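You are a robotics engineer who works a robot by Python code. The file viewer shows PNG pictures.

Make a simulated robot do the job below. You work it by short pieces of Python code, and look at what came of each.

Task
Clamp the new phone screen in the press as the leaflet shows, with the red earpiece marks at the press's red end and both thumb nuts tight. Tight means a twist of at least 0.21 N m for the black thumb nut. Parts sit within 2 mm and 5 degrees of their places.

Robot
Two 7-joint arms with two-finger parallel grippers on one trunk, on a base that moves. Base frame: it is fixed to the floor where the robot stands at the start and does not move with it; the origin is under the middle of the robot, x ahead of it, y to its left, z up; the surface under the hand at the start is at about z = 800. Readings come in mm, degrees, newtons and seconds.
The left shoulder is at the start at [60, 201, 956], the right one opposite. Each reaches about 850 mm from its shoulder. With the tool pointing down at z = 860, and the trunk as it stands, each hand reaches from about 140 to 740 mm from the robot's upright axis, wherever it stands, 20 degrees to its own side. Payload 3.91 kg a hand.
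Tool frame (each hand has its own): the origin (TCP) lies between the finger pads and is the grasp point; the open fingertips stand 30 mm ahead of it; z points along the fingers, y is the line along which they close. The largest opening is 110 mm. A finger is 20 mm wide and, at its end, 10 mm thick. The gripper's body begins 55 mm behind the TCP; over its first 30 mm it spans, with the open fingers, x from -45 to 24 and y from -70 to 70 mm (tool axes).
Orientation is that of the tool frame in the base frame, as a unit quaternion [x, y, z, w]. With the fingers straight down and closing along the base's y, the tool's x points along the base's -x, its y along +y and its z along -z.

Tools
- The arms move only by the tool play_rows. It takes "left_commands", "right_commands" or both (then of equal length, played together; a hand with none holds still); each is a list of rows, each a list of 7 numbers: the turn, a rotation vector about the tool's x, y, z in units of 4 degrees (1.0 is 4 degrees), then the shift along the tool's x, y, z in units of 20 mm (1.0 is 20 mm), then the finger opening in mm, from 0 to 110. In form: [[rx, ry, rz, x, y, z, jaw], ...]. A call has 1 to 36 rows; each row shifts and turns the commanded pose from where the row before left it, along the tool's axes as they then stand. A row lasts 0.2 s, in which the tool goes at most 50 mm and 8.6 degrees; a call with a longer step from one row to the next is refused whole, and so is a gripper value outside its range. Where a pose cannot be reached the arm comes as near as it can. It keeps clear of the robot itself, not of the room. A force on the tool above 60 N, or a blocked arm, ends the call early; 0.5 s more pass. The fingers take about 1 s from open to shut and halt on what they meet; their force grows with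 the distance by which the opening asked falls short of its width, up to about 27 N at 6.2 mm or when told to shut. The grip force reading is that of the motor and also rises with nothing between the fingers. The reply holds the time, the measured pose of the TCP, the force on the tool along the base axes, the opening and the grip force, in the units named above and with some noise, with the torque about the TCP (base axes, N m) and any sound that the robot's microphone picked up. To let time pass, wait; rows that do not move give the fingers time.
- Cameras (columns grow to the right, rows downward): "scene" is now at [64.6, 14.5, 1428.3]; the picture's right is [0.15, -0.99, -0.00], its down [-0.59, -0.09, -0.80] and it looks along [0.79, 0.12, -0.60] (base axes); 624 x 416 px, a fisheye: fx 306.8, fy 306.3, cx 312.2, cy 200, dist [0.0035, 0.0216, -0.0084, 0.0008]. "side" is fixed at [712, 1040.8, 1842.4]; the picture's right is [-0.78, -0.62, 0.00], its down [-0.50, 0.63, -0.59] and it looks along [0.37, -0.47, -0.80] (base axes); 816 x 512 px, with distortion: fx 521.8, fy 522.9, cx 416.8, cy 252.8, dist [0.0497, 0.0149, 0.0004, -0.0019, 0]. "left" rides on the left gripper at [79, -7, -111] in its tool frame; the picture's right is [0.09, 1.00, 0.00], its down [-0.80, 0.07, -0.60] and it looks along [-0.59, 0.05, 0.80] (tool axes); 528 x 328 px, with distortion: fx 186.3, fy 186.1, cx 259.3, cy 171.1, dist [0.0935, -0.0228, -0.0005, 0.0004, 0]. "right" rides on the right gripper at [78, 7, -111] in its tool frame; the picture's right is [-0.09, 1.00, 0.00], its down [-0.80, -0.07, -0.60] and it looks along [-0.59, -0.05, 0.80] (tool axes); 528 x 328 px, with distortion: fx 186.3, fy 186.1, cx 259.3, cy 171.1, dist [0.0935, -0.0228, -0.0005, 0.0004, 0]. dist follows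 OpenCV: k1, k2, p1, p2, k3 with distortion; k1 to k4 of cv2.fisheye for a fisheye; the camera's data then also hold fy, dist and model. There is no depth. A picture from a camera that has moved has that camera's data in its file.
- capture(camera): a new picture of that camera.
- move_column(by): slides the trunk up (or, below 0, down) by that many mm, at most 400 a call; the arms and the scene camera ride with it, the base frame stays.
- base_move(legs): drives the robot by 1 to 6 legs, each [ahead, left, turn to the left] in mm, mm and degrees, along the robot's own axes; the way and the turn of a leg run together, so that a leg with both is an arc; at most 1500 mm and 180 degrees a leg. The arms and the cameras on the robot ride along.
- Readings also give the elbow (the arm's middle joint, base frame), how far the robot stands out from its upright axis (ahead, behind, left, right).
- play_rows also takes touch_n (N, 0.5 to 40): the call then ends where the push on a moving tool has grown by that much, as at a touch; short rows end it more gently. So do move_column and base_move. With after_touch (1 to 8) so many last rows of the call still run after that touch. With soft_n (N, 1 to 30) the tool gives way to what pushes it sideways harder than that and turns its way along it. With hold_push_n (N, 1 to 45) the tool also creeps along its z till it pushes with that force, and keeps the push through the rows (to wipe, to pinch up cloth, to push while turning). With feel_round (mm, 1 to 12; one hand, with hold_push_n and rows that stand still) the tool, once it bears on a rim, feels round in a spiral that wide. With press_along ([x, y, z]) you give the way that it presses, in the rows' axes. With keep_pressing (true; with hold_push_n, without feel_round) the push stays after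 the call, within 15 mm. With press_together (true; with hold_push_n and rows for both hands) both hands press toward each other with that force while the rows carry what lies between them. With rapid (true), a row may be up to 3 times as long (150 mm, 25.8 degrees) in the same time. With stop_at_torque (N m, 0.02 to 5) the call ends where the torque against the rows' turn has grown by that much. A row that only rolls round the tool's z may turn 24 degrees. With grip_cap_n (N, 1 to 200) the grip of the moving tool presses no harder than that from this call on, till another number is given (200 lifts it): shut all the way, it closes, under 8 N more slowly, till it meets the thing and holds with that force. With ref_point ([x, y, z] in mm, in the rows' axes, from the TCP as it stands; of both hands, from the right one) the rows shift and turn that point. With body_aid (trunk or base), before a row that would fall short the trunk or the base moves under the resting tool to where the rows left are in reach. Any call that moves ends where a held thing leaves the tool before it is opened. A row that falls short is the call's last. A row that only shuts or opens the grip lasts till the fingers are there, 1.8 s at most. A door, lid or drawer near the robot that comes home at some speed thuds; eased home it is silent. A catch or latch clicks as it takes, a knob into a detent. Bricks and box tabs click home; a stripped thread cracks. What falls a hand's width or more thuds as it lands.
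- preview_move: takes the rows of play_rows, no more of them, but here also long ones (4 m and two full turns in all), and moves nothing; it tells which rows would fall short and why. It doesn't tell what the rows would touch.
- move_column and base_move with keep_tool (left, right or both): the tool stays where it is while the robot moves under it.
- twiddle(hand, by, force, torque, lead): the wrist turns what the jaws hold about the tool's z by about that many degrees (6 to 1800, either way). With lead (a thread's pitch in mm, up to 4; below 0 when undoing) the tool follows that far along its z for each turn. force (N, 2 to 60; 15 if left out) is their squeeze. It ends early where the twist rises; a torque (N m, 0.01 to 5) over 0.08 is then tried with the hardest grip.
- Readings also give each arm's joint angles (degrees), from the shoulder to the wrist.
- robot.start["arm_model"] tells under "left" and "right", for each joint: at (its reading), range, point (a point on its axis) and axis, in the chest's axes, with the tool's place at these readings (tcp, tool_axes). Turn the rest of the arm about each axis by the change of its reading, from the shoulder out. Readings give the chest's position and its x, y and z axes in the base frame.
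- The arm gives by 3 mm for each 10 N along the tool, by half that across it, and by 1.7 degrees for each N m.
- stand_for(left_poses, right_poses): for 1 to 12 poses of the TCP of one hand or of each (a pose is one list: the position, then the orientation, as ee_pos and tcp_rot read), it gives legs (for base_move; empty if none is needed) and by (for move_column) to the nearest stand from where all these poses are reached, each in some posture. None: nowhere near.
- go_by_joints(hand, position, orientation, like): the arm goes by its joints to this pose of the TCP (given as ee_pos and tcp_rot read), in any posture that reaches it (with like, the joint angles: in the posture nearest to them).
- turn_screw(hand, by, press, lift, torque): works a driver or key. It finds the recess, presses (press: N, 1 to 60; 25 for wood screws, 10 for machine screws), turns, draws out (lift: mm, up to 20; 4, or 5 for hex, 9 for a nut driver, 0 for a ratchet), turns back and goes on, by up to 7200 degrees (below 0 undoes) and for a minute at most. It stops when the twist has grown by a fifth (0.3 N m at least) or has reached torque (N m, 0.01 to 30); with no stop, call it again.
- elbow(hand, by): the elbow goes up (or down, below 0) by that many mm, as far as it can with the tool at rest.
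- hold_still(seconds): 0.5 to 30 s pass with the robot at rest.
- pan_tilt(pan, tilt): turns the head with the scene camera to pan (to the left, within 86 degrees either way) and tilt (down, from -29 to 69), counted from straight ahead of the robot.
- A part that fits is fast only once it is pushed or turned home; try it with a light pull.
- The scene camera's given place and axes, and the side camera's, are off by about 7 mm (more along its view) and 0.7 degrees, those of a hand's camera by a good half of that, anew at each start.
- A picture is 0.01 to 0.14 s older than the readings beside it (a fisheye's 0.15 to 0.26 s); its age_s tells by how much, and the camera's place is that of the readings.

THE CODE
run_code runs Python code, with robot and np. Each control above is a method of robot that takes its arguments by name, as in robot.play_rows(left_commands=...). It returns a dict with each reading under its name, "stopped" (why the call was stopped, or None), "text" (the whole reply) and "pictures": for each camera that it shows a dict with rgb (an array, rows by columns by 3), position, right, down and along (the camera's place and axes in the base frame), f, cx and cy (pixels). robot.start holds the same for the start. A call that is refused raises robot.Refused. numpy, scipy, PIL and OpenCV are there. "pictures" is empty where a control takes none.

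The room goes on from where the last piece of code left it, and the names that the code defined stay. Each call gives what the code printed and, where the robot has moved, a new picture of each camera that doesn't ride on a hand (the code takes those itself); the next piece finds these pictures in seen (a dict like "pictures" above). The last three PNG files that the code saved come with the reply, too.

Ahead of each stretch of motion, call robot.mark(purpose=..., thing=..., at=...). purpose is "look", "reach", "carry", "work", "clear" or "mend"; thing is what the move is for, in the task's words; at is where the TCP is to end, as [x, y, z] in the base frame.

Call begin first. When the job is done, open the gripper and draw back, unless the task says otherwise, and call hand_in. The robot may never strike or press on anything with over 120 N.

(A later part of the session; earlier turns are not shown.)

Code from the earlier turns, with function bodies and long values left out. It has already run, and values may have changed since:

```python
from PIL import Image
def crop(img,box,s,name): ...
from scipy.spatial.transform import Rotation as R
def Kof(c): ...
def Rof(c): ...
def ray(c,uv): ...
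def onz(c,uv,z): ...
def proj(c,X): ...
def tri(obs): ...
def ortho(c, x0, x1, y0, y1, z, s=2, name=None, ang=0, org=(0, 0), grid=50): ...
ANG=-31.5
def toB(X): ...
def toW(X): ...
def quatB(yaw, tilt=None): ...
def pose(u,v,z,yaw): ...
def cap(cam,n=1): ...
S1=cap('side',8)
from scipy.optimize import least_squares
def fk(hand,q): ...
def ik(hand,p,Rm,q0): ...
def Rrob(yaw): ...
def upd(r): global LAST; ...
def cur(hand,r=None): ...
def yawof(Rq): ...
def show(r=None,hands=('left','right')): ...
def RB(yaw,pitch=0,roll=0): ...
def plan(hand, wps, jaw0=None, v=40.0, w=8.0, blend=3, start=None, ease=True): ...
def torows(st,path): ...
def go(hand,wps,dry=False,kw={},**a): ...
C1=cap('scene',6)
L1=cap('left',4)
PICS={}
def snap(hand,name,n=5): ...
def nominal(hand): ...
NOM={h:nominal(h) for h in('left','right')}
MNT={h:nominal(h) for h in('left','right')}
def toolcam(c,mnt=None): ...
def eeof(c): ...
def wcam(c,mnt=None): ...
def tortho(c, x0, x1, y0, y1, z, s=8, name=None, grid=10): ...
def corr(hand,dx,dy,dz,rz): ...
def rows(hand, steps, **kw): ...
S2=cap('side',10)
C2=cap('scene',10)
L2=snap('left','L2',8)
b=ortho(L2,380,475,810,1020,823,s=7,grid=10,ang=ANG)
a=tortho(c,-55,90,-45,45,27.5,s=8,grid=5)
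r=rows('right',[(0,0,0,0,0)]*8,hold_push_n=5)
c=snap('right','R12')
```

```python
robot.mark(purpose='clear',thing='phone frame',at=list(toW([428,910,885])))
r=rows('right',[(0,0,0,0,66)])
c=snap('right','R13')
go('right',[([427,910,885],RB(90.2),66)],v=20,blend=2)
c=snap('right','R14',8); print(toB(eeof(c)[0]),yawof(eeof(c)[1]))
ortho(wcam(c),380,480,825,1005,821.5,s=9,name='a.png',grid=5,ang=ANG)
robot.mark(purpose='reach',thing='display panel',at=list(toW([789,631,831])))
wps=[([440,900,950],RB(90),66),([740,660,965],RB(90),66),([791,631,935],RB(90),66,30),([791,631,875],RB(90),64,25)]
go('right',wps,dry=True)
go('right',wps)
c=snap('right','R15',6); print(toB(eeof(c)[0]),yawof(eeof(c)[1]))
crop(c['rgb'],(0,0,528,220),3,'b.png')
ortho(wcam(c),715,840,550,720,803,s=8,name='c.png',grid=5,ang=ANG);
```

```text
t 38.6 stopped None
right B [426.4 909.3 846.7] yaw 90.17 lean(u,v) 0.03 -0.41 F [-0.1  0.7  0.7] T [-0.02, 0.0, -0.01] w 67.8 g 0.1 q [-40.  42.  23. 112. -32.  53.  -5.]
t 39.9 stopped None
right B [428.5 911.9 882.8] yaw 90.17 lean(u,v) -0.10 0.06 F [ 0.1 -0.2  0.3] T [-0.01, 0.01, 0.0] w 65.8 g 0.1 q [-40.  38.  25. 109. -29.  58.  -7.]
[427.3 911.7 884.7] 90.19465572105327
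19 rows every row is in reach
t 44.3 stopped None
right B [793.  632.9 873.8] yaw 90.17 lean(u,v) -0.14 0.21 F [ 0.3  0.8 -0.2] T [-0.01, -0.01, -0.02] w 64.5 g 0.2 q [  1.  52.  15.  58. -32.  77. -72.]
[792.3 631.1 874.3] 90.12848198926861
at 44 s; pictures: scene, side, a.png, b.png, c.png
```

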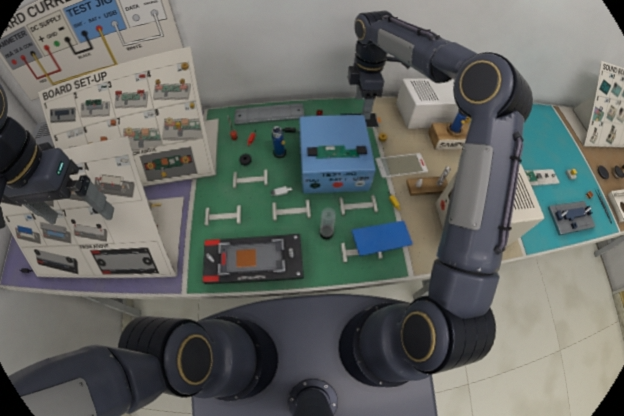

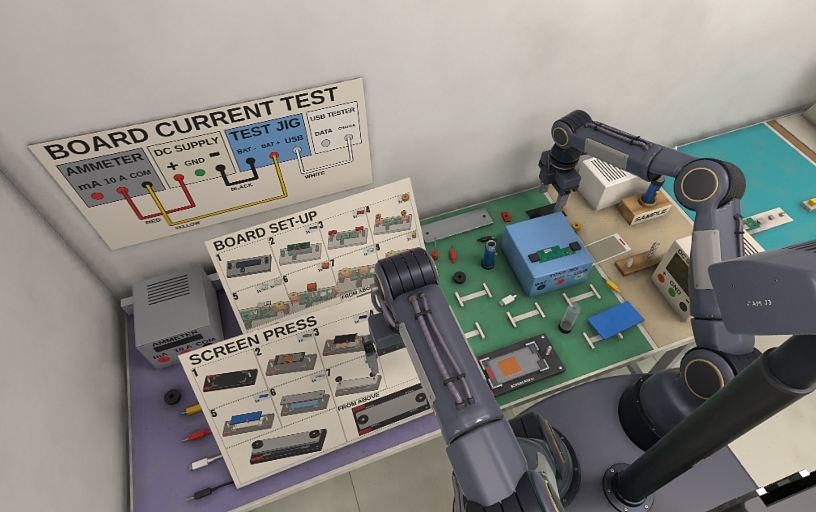

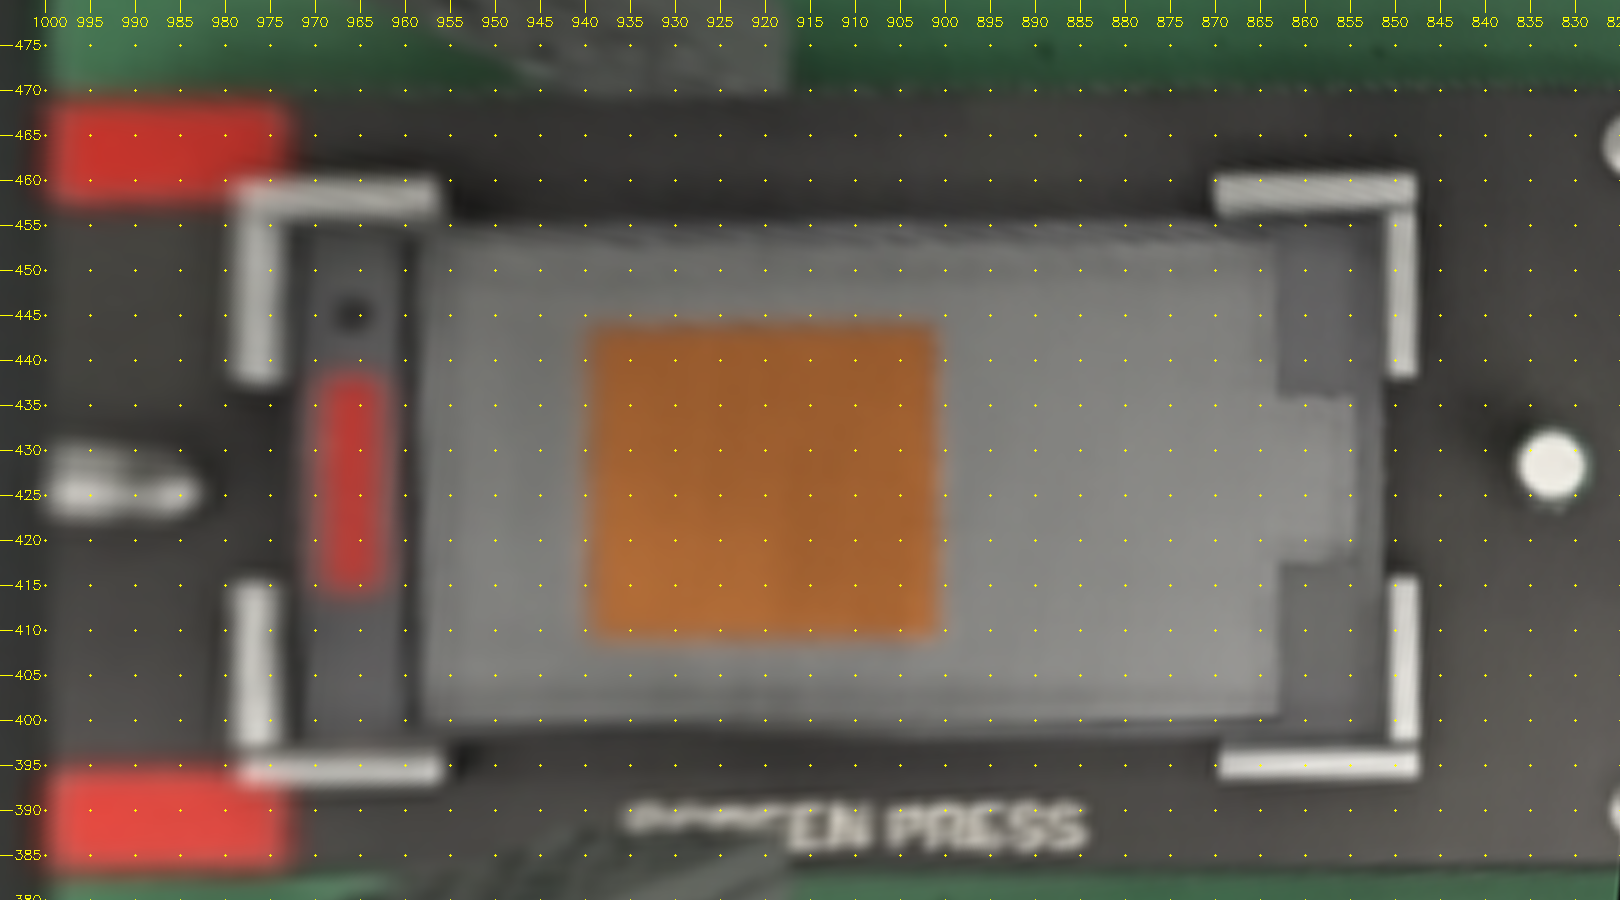

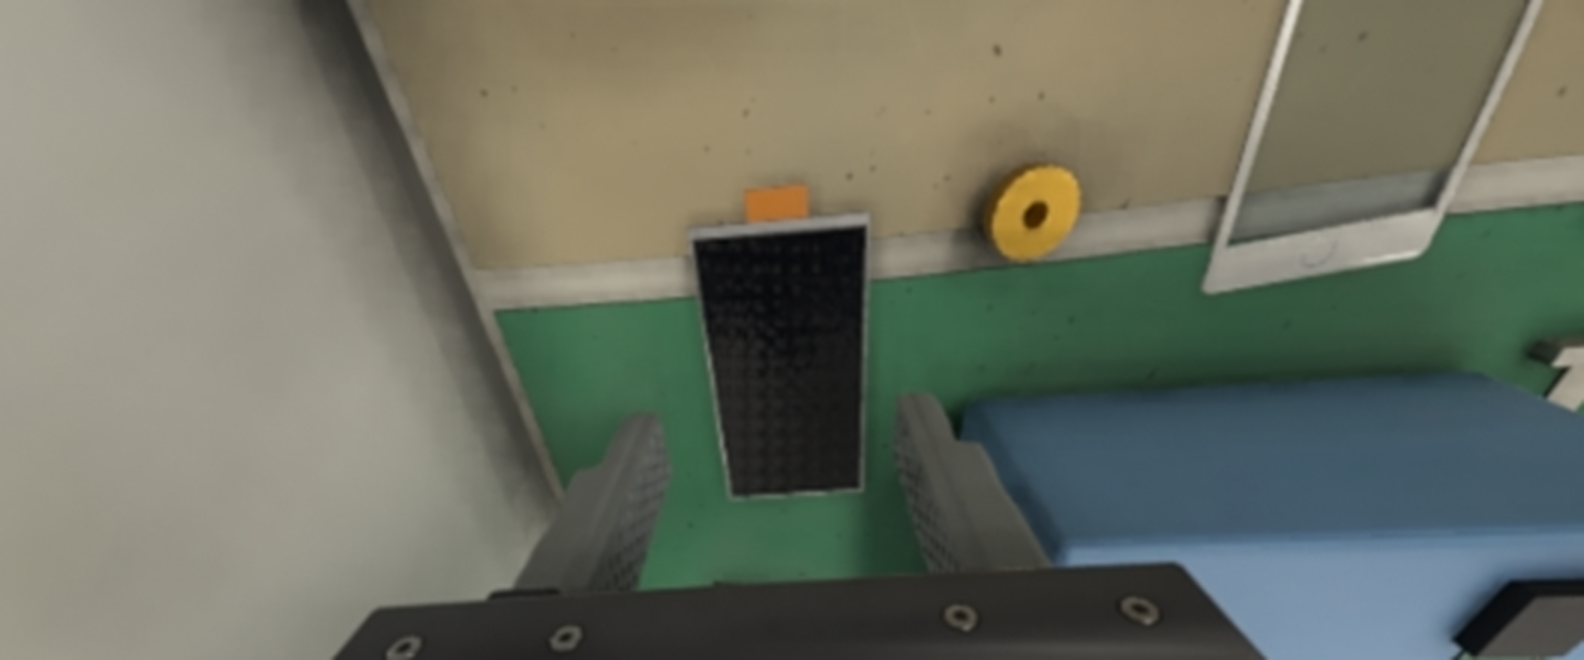

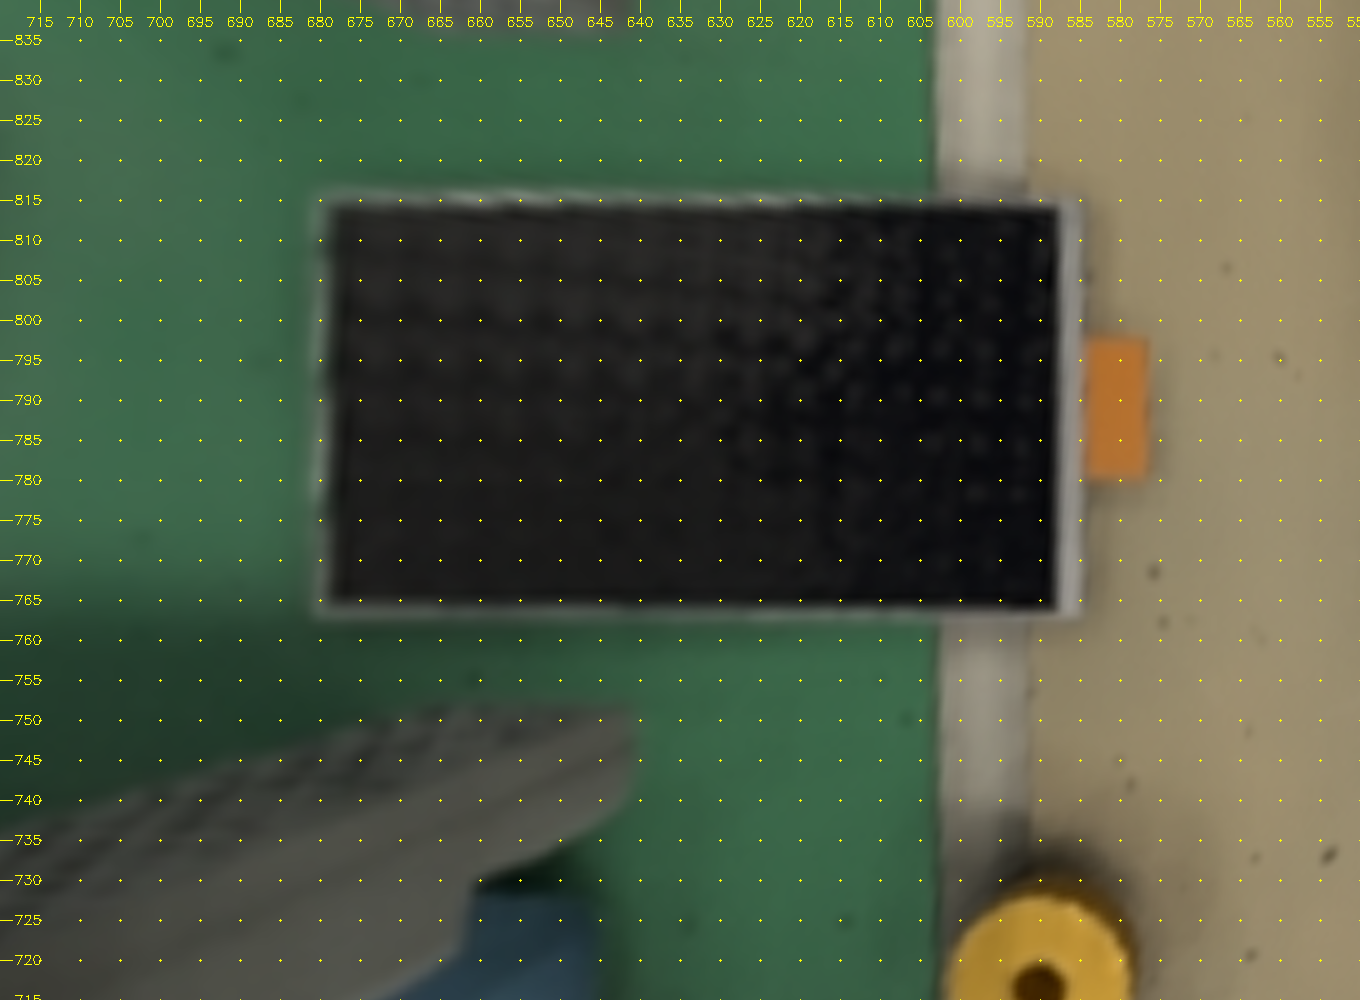

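```python
def tp(hand):
    c=cap(hand); c['hand']=hand; return eeof(c)
def gt(hand,wps,**k):
    r=go(hand,wps,start=tp(hand),**k)
    if not k.get('dry'):
        p,q=tp(hand); z=toB(q.apply([0,0,1])); print('  true',toB(p).round(2).tolist(),'yaw %.2f lean %.2f %.2f'%(yawof(q),np.degrees(z[0]),np.degrees(z[1])))
    return r
def pt(hand):
    p,q=tp(hand); z=toB(q.apply([0,0,1])); print('  true',toB(p).round(2).tolist(),'yaw %.2f lean %.2f %.2f'%(yawof(q),np.degrees(z[0]),np.degrees(z[1])))
gt('right',[([789.4,632.4,852],RB(90),61,10),([789.4,632.4,836],RB(90),60,5),([789.4,632.4,827],RB(90),60,1)],blend=1,kw=dict(touch_n=2.5))
c=snap('right','R16',6)
crop(c['rgb'],(150,0,380,210),5,'b.png')
tortho(c,-55,70,-45,45,28,s=8,grid=5,name='a.png');
```

```text
t 48.4 stopped stopped in row 16 (right hand): the force on the tool changed by as much as was asked; the commanded pose now lies on the row's line, as far along as the tool got
right B [788.9 632.1 830.6] yaw 90.32 lean(u,v) 0.10 -0.06 F [-0.3 -0.8  0.1] T [-0.01, 0.01, 0.01] w 61.0 g 0.0 q [  2.  54.  14.  62. -33.  70. -71.]
  true [788.59, 631.57, 831.71] yaw 90.30 lean 0.05 0.00
at 48 s; pictures: scene, side, b.png, a.png
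```

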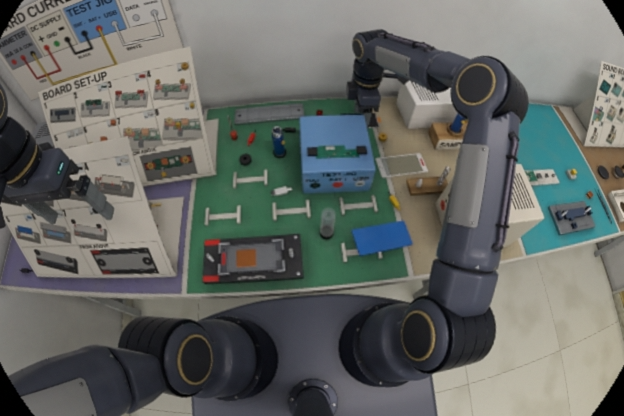

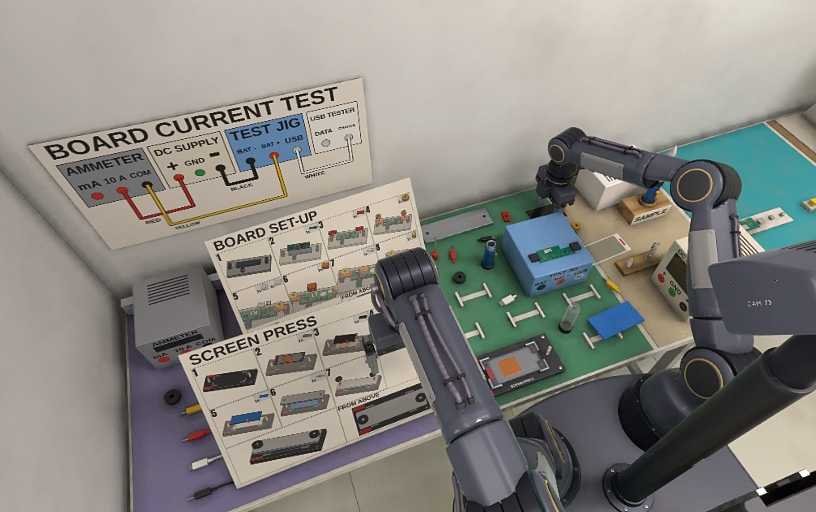

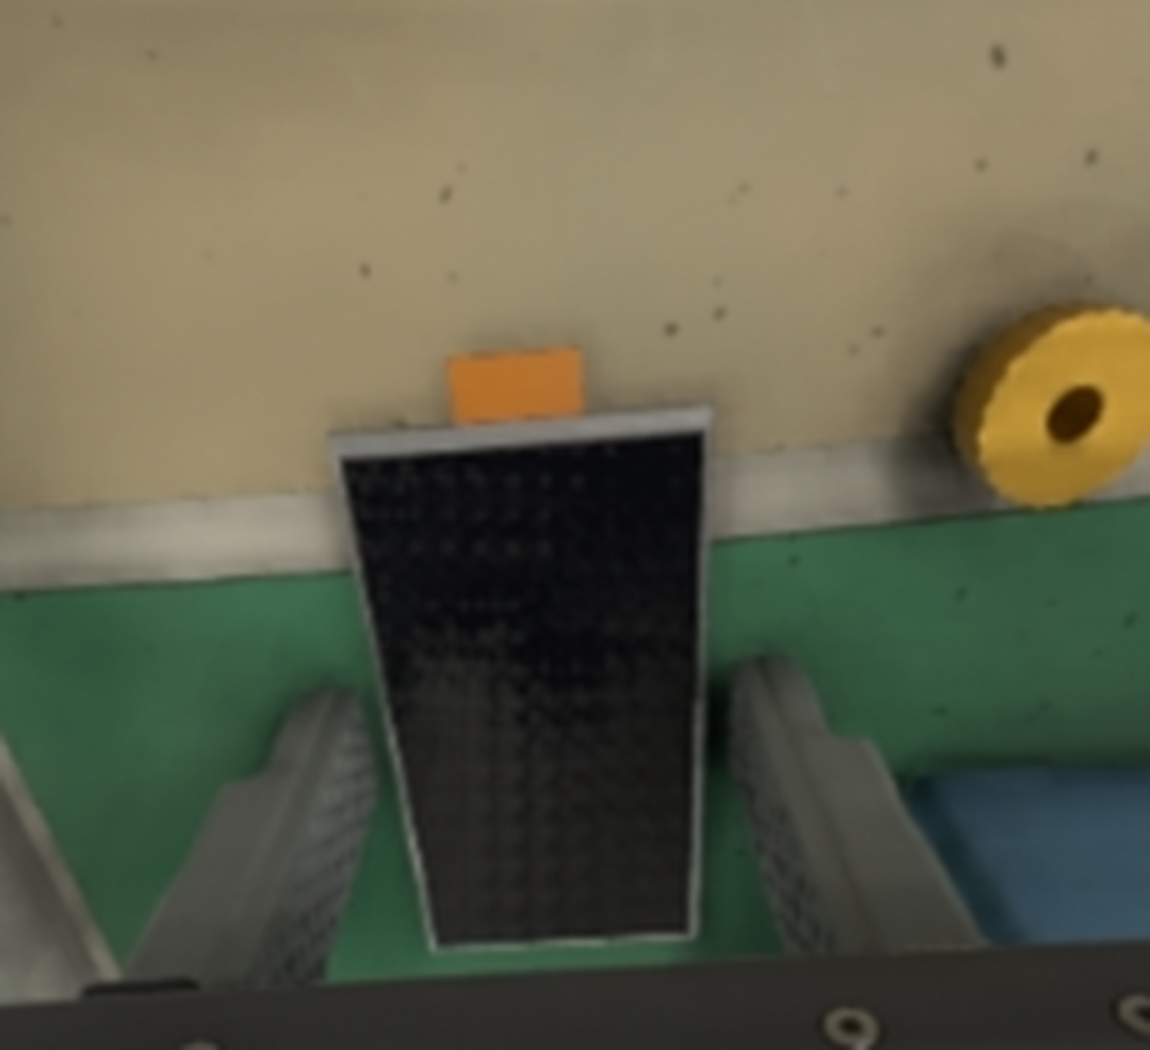

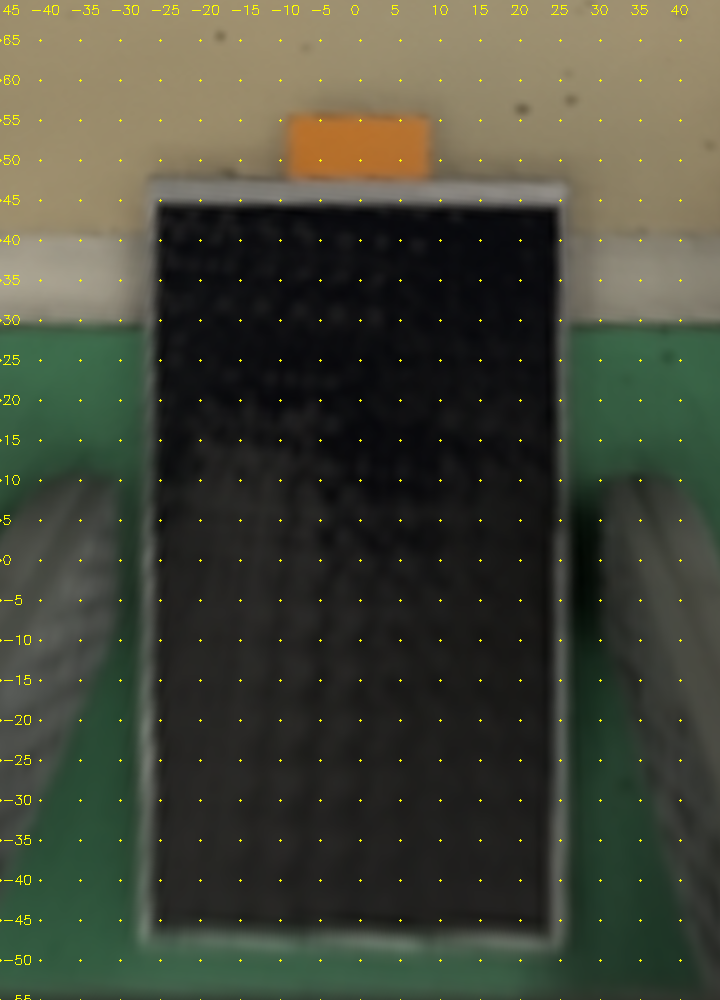

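```python
r=rows('right',[(0,0,0,0,0)],grip_cap_n=7)
c=snap('right','R17',6); pt('right')
a=tortho(c,-55,70,-45,45,28,s=8,grid=5)
robot.mark(purpose='carry',thing='display panel',at=list(toW([427,911,852])))
gt('right',[([789,631.6,845],None,0,6)],blend=1)
c=snap('right','R18',6)
crop(c['rgb'],(150,0,380,210),5,'b.png')
Image.fromarray(np.hstack([a,tortho(c,-55,70,-45,45,28,s=8,grid=5)])).save('a.png')
```

```text
t 49.5 stopped None
right B [789.4 632.2 830.6] yaw 90.07 lean(u,v) -0.16 -0.04 F [-1.4 -0.5  0.4] T [0.0, 0.0, -0.04] w 53.6 g 7.4 q [  2.  54.  14.  62. -33.  71. -71.]
  true [789.39, 631.52, 831.93] yaw 90.25 lean -0.11 -0.04
t 50.6 stopped None
right B [788.3 632.  842.9] yaw 90.07 lean(u,v) -0.16 -0.04 F [-0.4  0.3 -0.5] T [-0.03, 0.01, -0.02] w 53.6 g 7.2 q [  2.  53.  14.  61. -33.  72. -71.]
  true [789.03, 631.74, 844.1] yaw 90.22 lean -0.05 -0.07
at 51 s; pictures: scene, side, b.png, a.png
```

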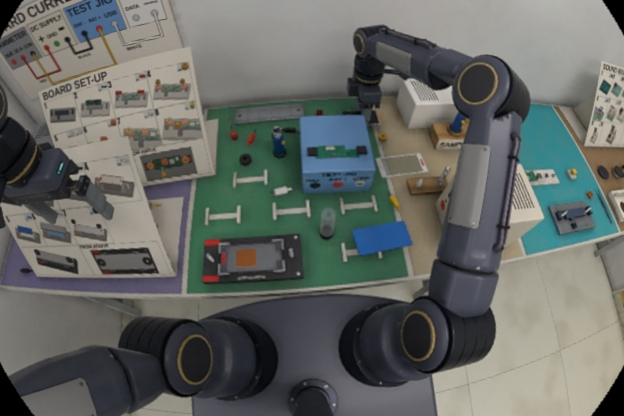

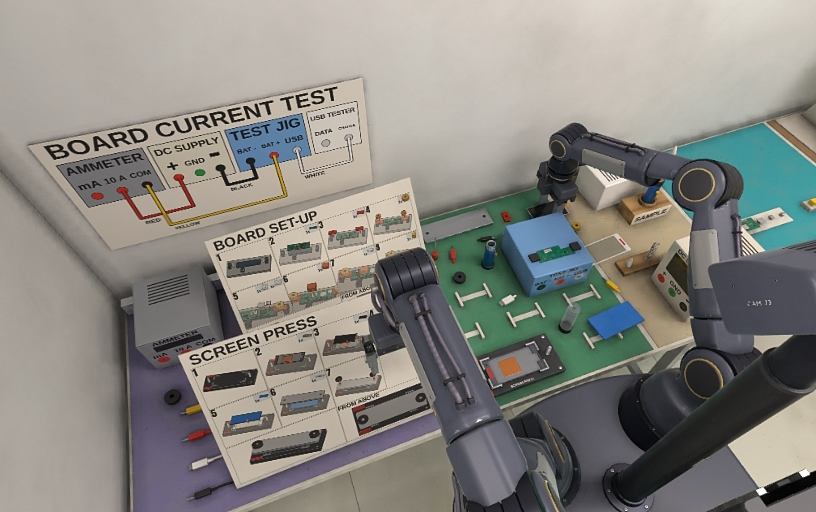

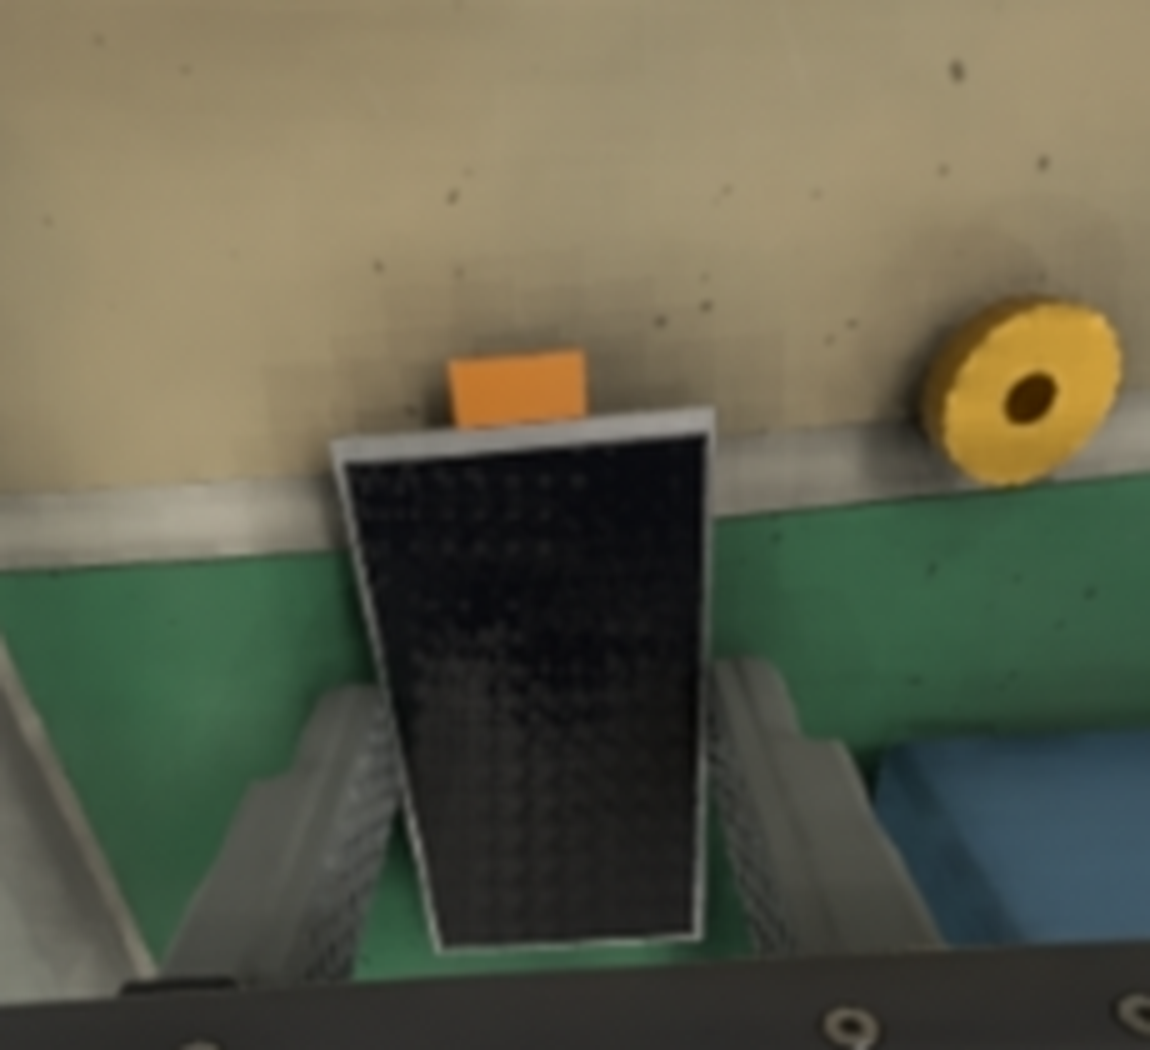

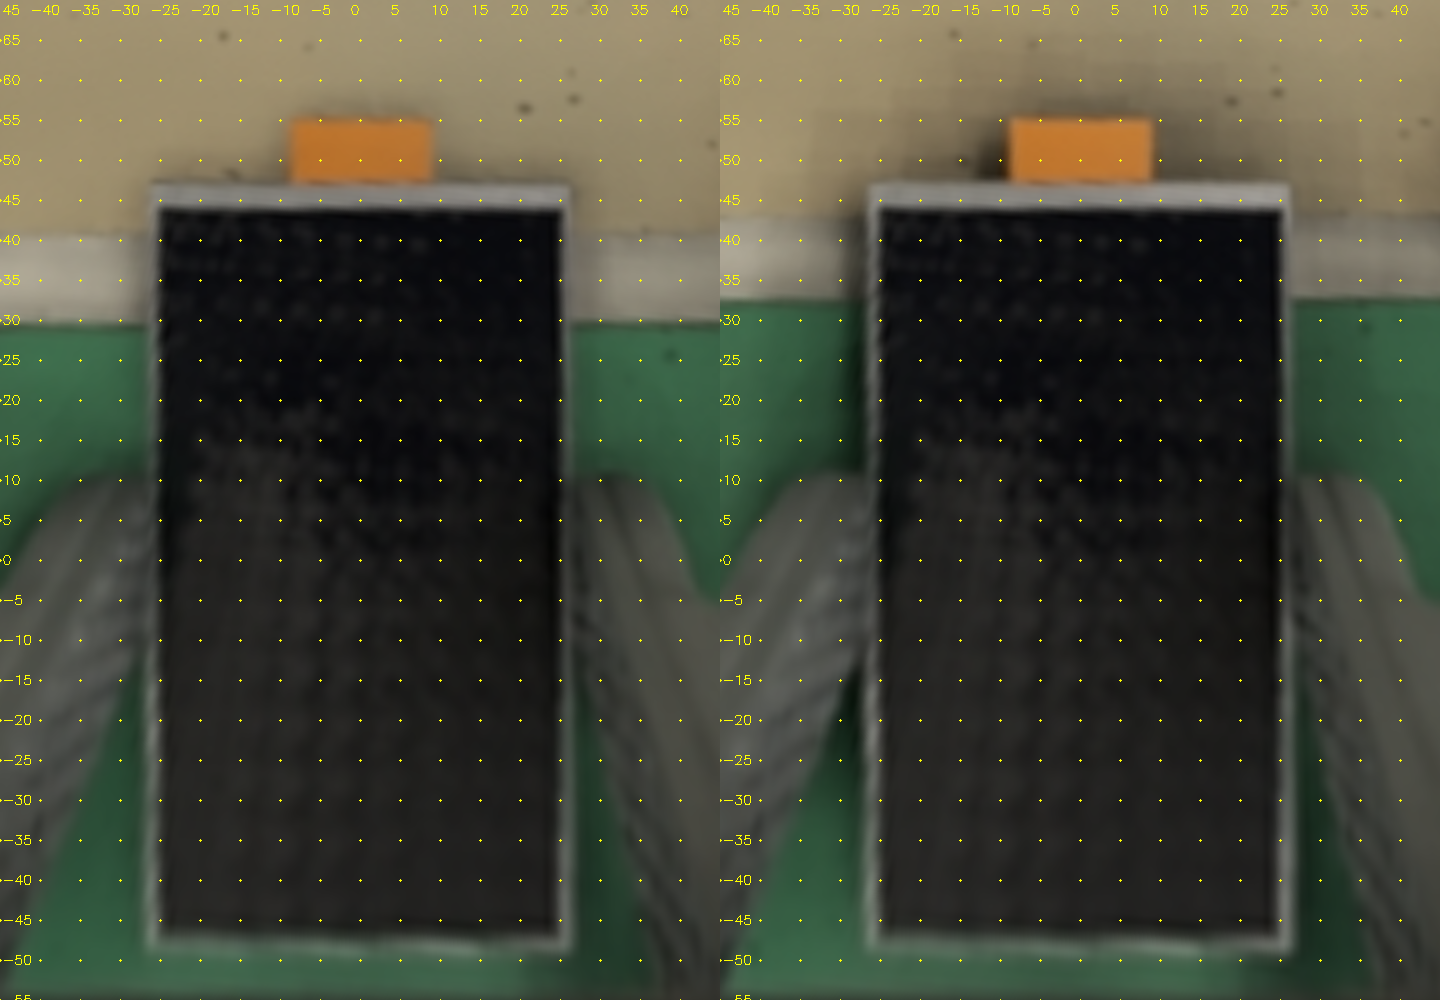

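```python
from scipy import ndimage as ndi
def specks(c,thr=0.035):
    rgb=c['rgb'].astype(float); g=np.log(rgb.mean(2)+5)
    d=ndi.gaussian_filter(g,2.2)-ndi.gaussian_filter(g,0.8)
    med=ndi.median_filter(g,7); rough=ndi.maximum_filter(med,9)-ndi.minimum_filter(med,9)
    ys,xs=np.where((d==ndi.maximum_filter(d,5))&(d>thr)&(rough<0.12)); out=[]
    for y,x in zip(ys,xs):
        if y<3 or y>185 or x<3 or x>524: continue
        col=np.median(rgb[y-3:y+4,x-3:x+4].reshape(-1,3),0)
        if not((col[1]>col[0]*1.25) or (col[0]>col[2]*1.25 and col[1]>col[2]*1.15 and col[0]<col[1]*1.2 and col[2]>40)): continue
        dx=(d[y,x+1]-d[y,x-1])/2/(2*d[y,x]-d[y,x+1]-d[y,x-1]); dy=(d[y+1,x]-d[y-1,x])/2/(2*d[y,x]-d[y+1,x]-d[y-1,x])
        out.append((x+dx,y+dy))
    return np.array(out).reshape(-1,2)
def tracks(names,tol=2.5,thr=0.025):
    T=[]
    for n in names:
        c=PICS[n]; uv=specks(c,thr)
        if len(uv)==0: continue
        X=onz(wcam(c),uv,801).reshape(-1,3)
        for a,x in zip(uv,X):
            ds=[np.linalg.norm(t['X']-x) if n not in t['o'] else 99 for t in T]
            if ds and min(ds)<tol: T[int(np.argmin(ds))]['o'][n]=a
            else: T.append({'X':x,'o':{n:a}})
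    return [t for t in T if len(t['o'])>1]
def calib(hand,names,fing,tol=2.5,extra=[]):
    T=tracks(names,tol); t0,q0=NOM[hand]
    def mk(x): return (t0+x[:3],R.from_rotvec(np.radians(x[3:6]))*q0)
    def f(x):
        m=mk(x); res=[]; cams={n:wcam(PICS[n],m) for n in names}; Xs={}
        for n in names:
            ii=[i for i,t in enumerate(T) if n in t['o']]
            if ii:
                X=onz(cams[n],[T[i]['o'][n] for i in ii],x[6]).reshape(-1,3)
                for i,a in zip(ii,X): Xs.setdefault(i,[]).append((a,186/np.linalg.norm(a-cams[n]['position'])))
        for i,l in Xs.items():
            A=np.array([a for a,w in l]); W=np.array([w for a,w in l]); mu=(A*W[:,None]**2).sum(0)/(W**2).sum()
            res+=list(((A-mu)[:,:2]*W[:,None]/0.25).ravel())
        for c,uv,Xt,ax,s in fing:
            res.append((onz(toolcam(c,m),uv,Xt[2])-Xt)[ax]/s)
        return np.r_[res,x[:3]/3,x[3:6]/0.5,(x[6]-801)/2]
    s=least_squares(f,np.r_[np.zeros(6),801.],loss='soft_l1')
    cov=np.linalg.inv(s.jac.T@s.jac)
    print(len(T),'tracks; x',s.x.round(2).tolist(),'sd',np.sqrt(np.diag(cov)).round(2).tolist(),'med res',np.median(abs(s.fun)).round(2),'fing',s.fun[-7-len(fing):-7].round(1))
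    return mk(s.x),T
def fpix(c,x,y): return proj(toolcam(c,NOM[c['hand']]),[x,y,30])[0]
fing=[]
for n,yl,yr in(('R1',-54.7,55.2),('R2',-37.0,37.5)):
    c=PICS[n]; w=c['w']
    fing+=[(c,fpix(c,3,yl),np.array([0,-w/2,30]),1,0.4),(c,fpix(c,2.2,yr),np.array([0,w/2,30]),1,0.4),(c,fpix(c,3.0,yl),np.array([0,-w/2,30]),0,0.7),(c,fpix(c,2.2,yr),np.array([0,w/2,30]),0,0.7)]
names=['R1','R2','R3','R4','R5','R6','R12','R14','R15','R16','R18']
m,T=calib('right',names,fing)
from collections import Counter
print(Counter(tuple(t['o']) for t in T))
```

```text
Traceback (most recent call last):
  File "code27", line 49, in <module>
    c=PICS[n]; w=c['w']
                 ~^^^^^
KeyError: 'w'
at 51 s; pictures: none, as the robot has not moved
```

```python
PICS['R1']['w']=109.8; PICS['L1']['w']=110.2
fing=[]
for n,yl,yr in(('R1',-54.7,55.2),('R2',-37.0,37.5)):
    c=PICS[n]; w=c['w']
    fing+=[(c,fpix(c,3,yl),np.array([0,-w/2,30]),1,0.4),(c,fpix(c,2.2,yr),np.array([0,w/2,30]),1,0.4),(c,fpix(c,3.0,yl),np.array([0,-w/2,30]),0,0.7),(c,fpix(c,2.2,yr),np.array([0,w/2,30]),0,0.7)]
names=['R1','R2','R3','R4','R5','R6','R12','R14','R15','R16','R18']
m,T=calib('right',names,fing)
from collections import Counter
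print(Counter(tuple(t['o']) for t in T))
print(MNT['right'][0]-NOM['right'][0])
for t in T:
    if len(t['o'])>2: print({n:toB(onz(wcam(PICS[n],m),a,801))[:2].round(1).tolist() for n,a in t['o'].items()})
```

```text
60 tracks; x [-4.35, -0.51, 0.01, 0.28, 0.5, -0.89, 800.4] sd [0.6, 0.48, 0.64, 0.12, 0.1, 0.27, 0.69] med res 0.79 fing [ 0.9 -0.1 -1.2  0.5  0.4  0.6 -0.8  0. ]
Counter({('R15', 'R16', 'R18'): 18, ('R3', 'R4'): 10, ('R16', 'R18'): 9, ('R15', 'R16'): 6, ('R5', 'R6', 'R12', 'R14'): 5, ('R5', 'R14'): 4, ('R6', 'R12', 'R14'): 2, ('R1', 'R15'): 1, ('R1', 'R18'): 1, ('R1', 'R15', 'R16', 'R18'): 1, ('R2', 'R3'): 1, ('R5', 'R6', 'R12'): 1, ('R6', 'R12'): 1})
[-2.5 -0.9  0. ]
{'R1': [656.3, 561.9], 'R15': [656.3, 561.3], 'R16': [656.0, 560.8], 'R18': [656.4, 561.5]}
{'R5': [508.4, 827.4], 'R6': [508.4, 828.0], 'R12': [508.1, 827.3], 'R14': [507.4, 828.1]}
{'R5': [505.0, 830.2], 'R6': [505.3, 830.9], 'R12': [505.1, 830.3], 'R14': [504.2, 831.0]}
{'R5': [494.0, 861.5], 'R6': [494.4, 861.7], 'R12': [494.1, 861.5], 'R14': [493.3, 862.4]}
{'R5': [598.7, 912.2], 'R6': [598.1, 912.3], 'R12': [598.4, 912.3]}
{'R5': [522.8, 917.4], 'R6': [522.9, 917.2], 'R12': [522.6, 917.4], 'R14': [521.9, 918.5]}
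{'R5': [572.2, 917.3], 'R6': [571.7, 917.1], 'R12': [572.0, 917.3], 'R14': [571.7, 918.2]}
{'R6': [487.3, 823.0], 'R12': [487.0, 822.3], 'R14': [486.0, 823.2]}
{'R6': [520.8, 901.8], 'R12': [520.6, 901.8], 'R14': [520.2, 903.0]}
{'R15': [836.2, 543.5], 'R16': [836.4, 543.5], 'R18': [837.0, 544.2]}
{'R15': [648.5, 559.8], 'R16': [647.8, 559.3], 'R18': [648.6, 560.0]}
{'R15': [733.2, 553.7], 'R16': [733.1, 553.3], 'R18': [733.5, 554.0]}
{'R15': [854.0, 552.6], 'R16': [854.2, 552.6], 'R18': [854.9, 553.2]}
{'R15': [861.8, 553.1], 'R16': [862.0, 553.2], 'R18': [862.7, 553.8]}
{'R15': [720.5, 563.4], 'R16': [720.3, 563.1], 'R18': [720.9, 563.9]}
{'R15': [732.8, 563.0], 'R16': [732.7, 562.6], 'R18': [733.3, 563.4]}
{'R15': [795.9, 560.4], 'R16': [795.9, 560.3], 'R18': [796.6, 561.0]}
{'R15': [748.7, 563.9], 'R16': [748.6, 563.6], 'R18': [749.1, 564.3]}
{'R15': [807.2, 567.2], 'R16': [807.2, 567.1], 'R18': [807.8, 567.7]}
{'R15': [796.1, 568.5], 'R16': [796.3, 568.4], 'R18': [796.9, 569.0]}
{'R15': [762.4, 574.9], 'R16': [762.4, 574.6], 'R18': [762.8, 575.4]}
{'R15': [648.7, 589.7], 'R16': [648.7, 589.4], 'R18': [649.5, 590.3]}
{'R15': [724.5, 614.5], 'R16': [724.2, 614.1], 'R18': [724.8, 614.8]}
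{'R15': [710.9, 617.1], 'R16': [710.5, 616.7], 'R18': [711.0, 617.6]}
{'R15': [698.7, 620.5], 'R16': [698.2, 620.4], 'R18': [698.9, 621.1]}
{'R15': [634.1, 628.6], 'R16': [633.6, 628.0], 'R18': [633.9, 628.9]}
{'R15': [702.1, 625.8], 'R16': [701.4, 625.7], 'R18': [702.1, 626.2]}
at 51 s; pictures: none, as the robot has not moved
```

```python
wps=[([789,631.6,945],RB(90.2),0,30),([745,670,965],RB(90.2),0),([450,890,945],RB(90.2),0,36),([427.5,910.3,905],RB(90.2),0,22),([427.5,910.3,858],RB(90.2),0,12)]
gt('right',wps)
c=snap('right','R19',8)
crop(c['rgb'],(150,0,380,210),6,'b.png')
a=tortho(PICS['R13'],-55,85,-40,40,27,s=8,grid=5); b=tortho(c,-55,85,-40,40,37,s=8,grid=5)
Image.fromarray(np.hstack([a,b])).save('a.png')
```

```text
t 55.9 stopped None
right B [429.2 913.7 856.5] yaw 90.07 lean(u,v) -0.16 -0.04 F [ 0.1 -0.7 -0.3] T [0.0, 0.03, -0.03] w 53.6 g 7.3 q [-42.  40.  21. 110. -30.  54.  -7.]
  true [427.03, 912.62, 857.1] yaw 90.18 lean -0.02 -0.07
at 56 s; pictures: scene, side, b.png, a.png
```

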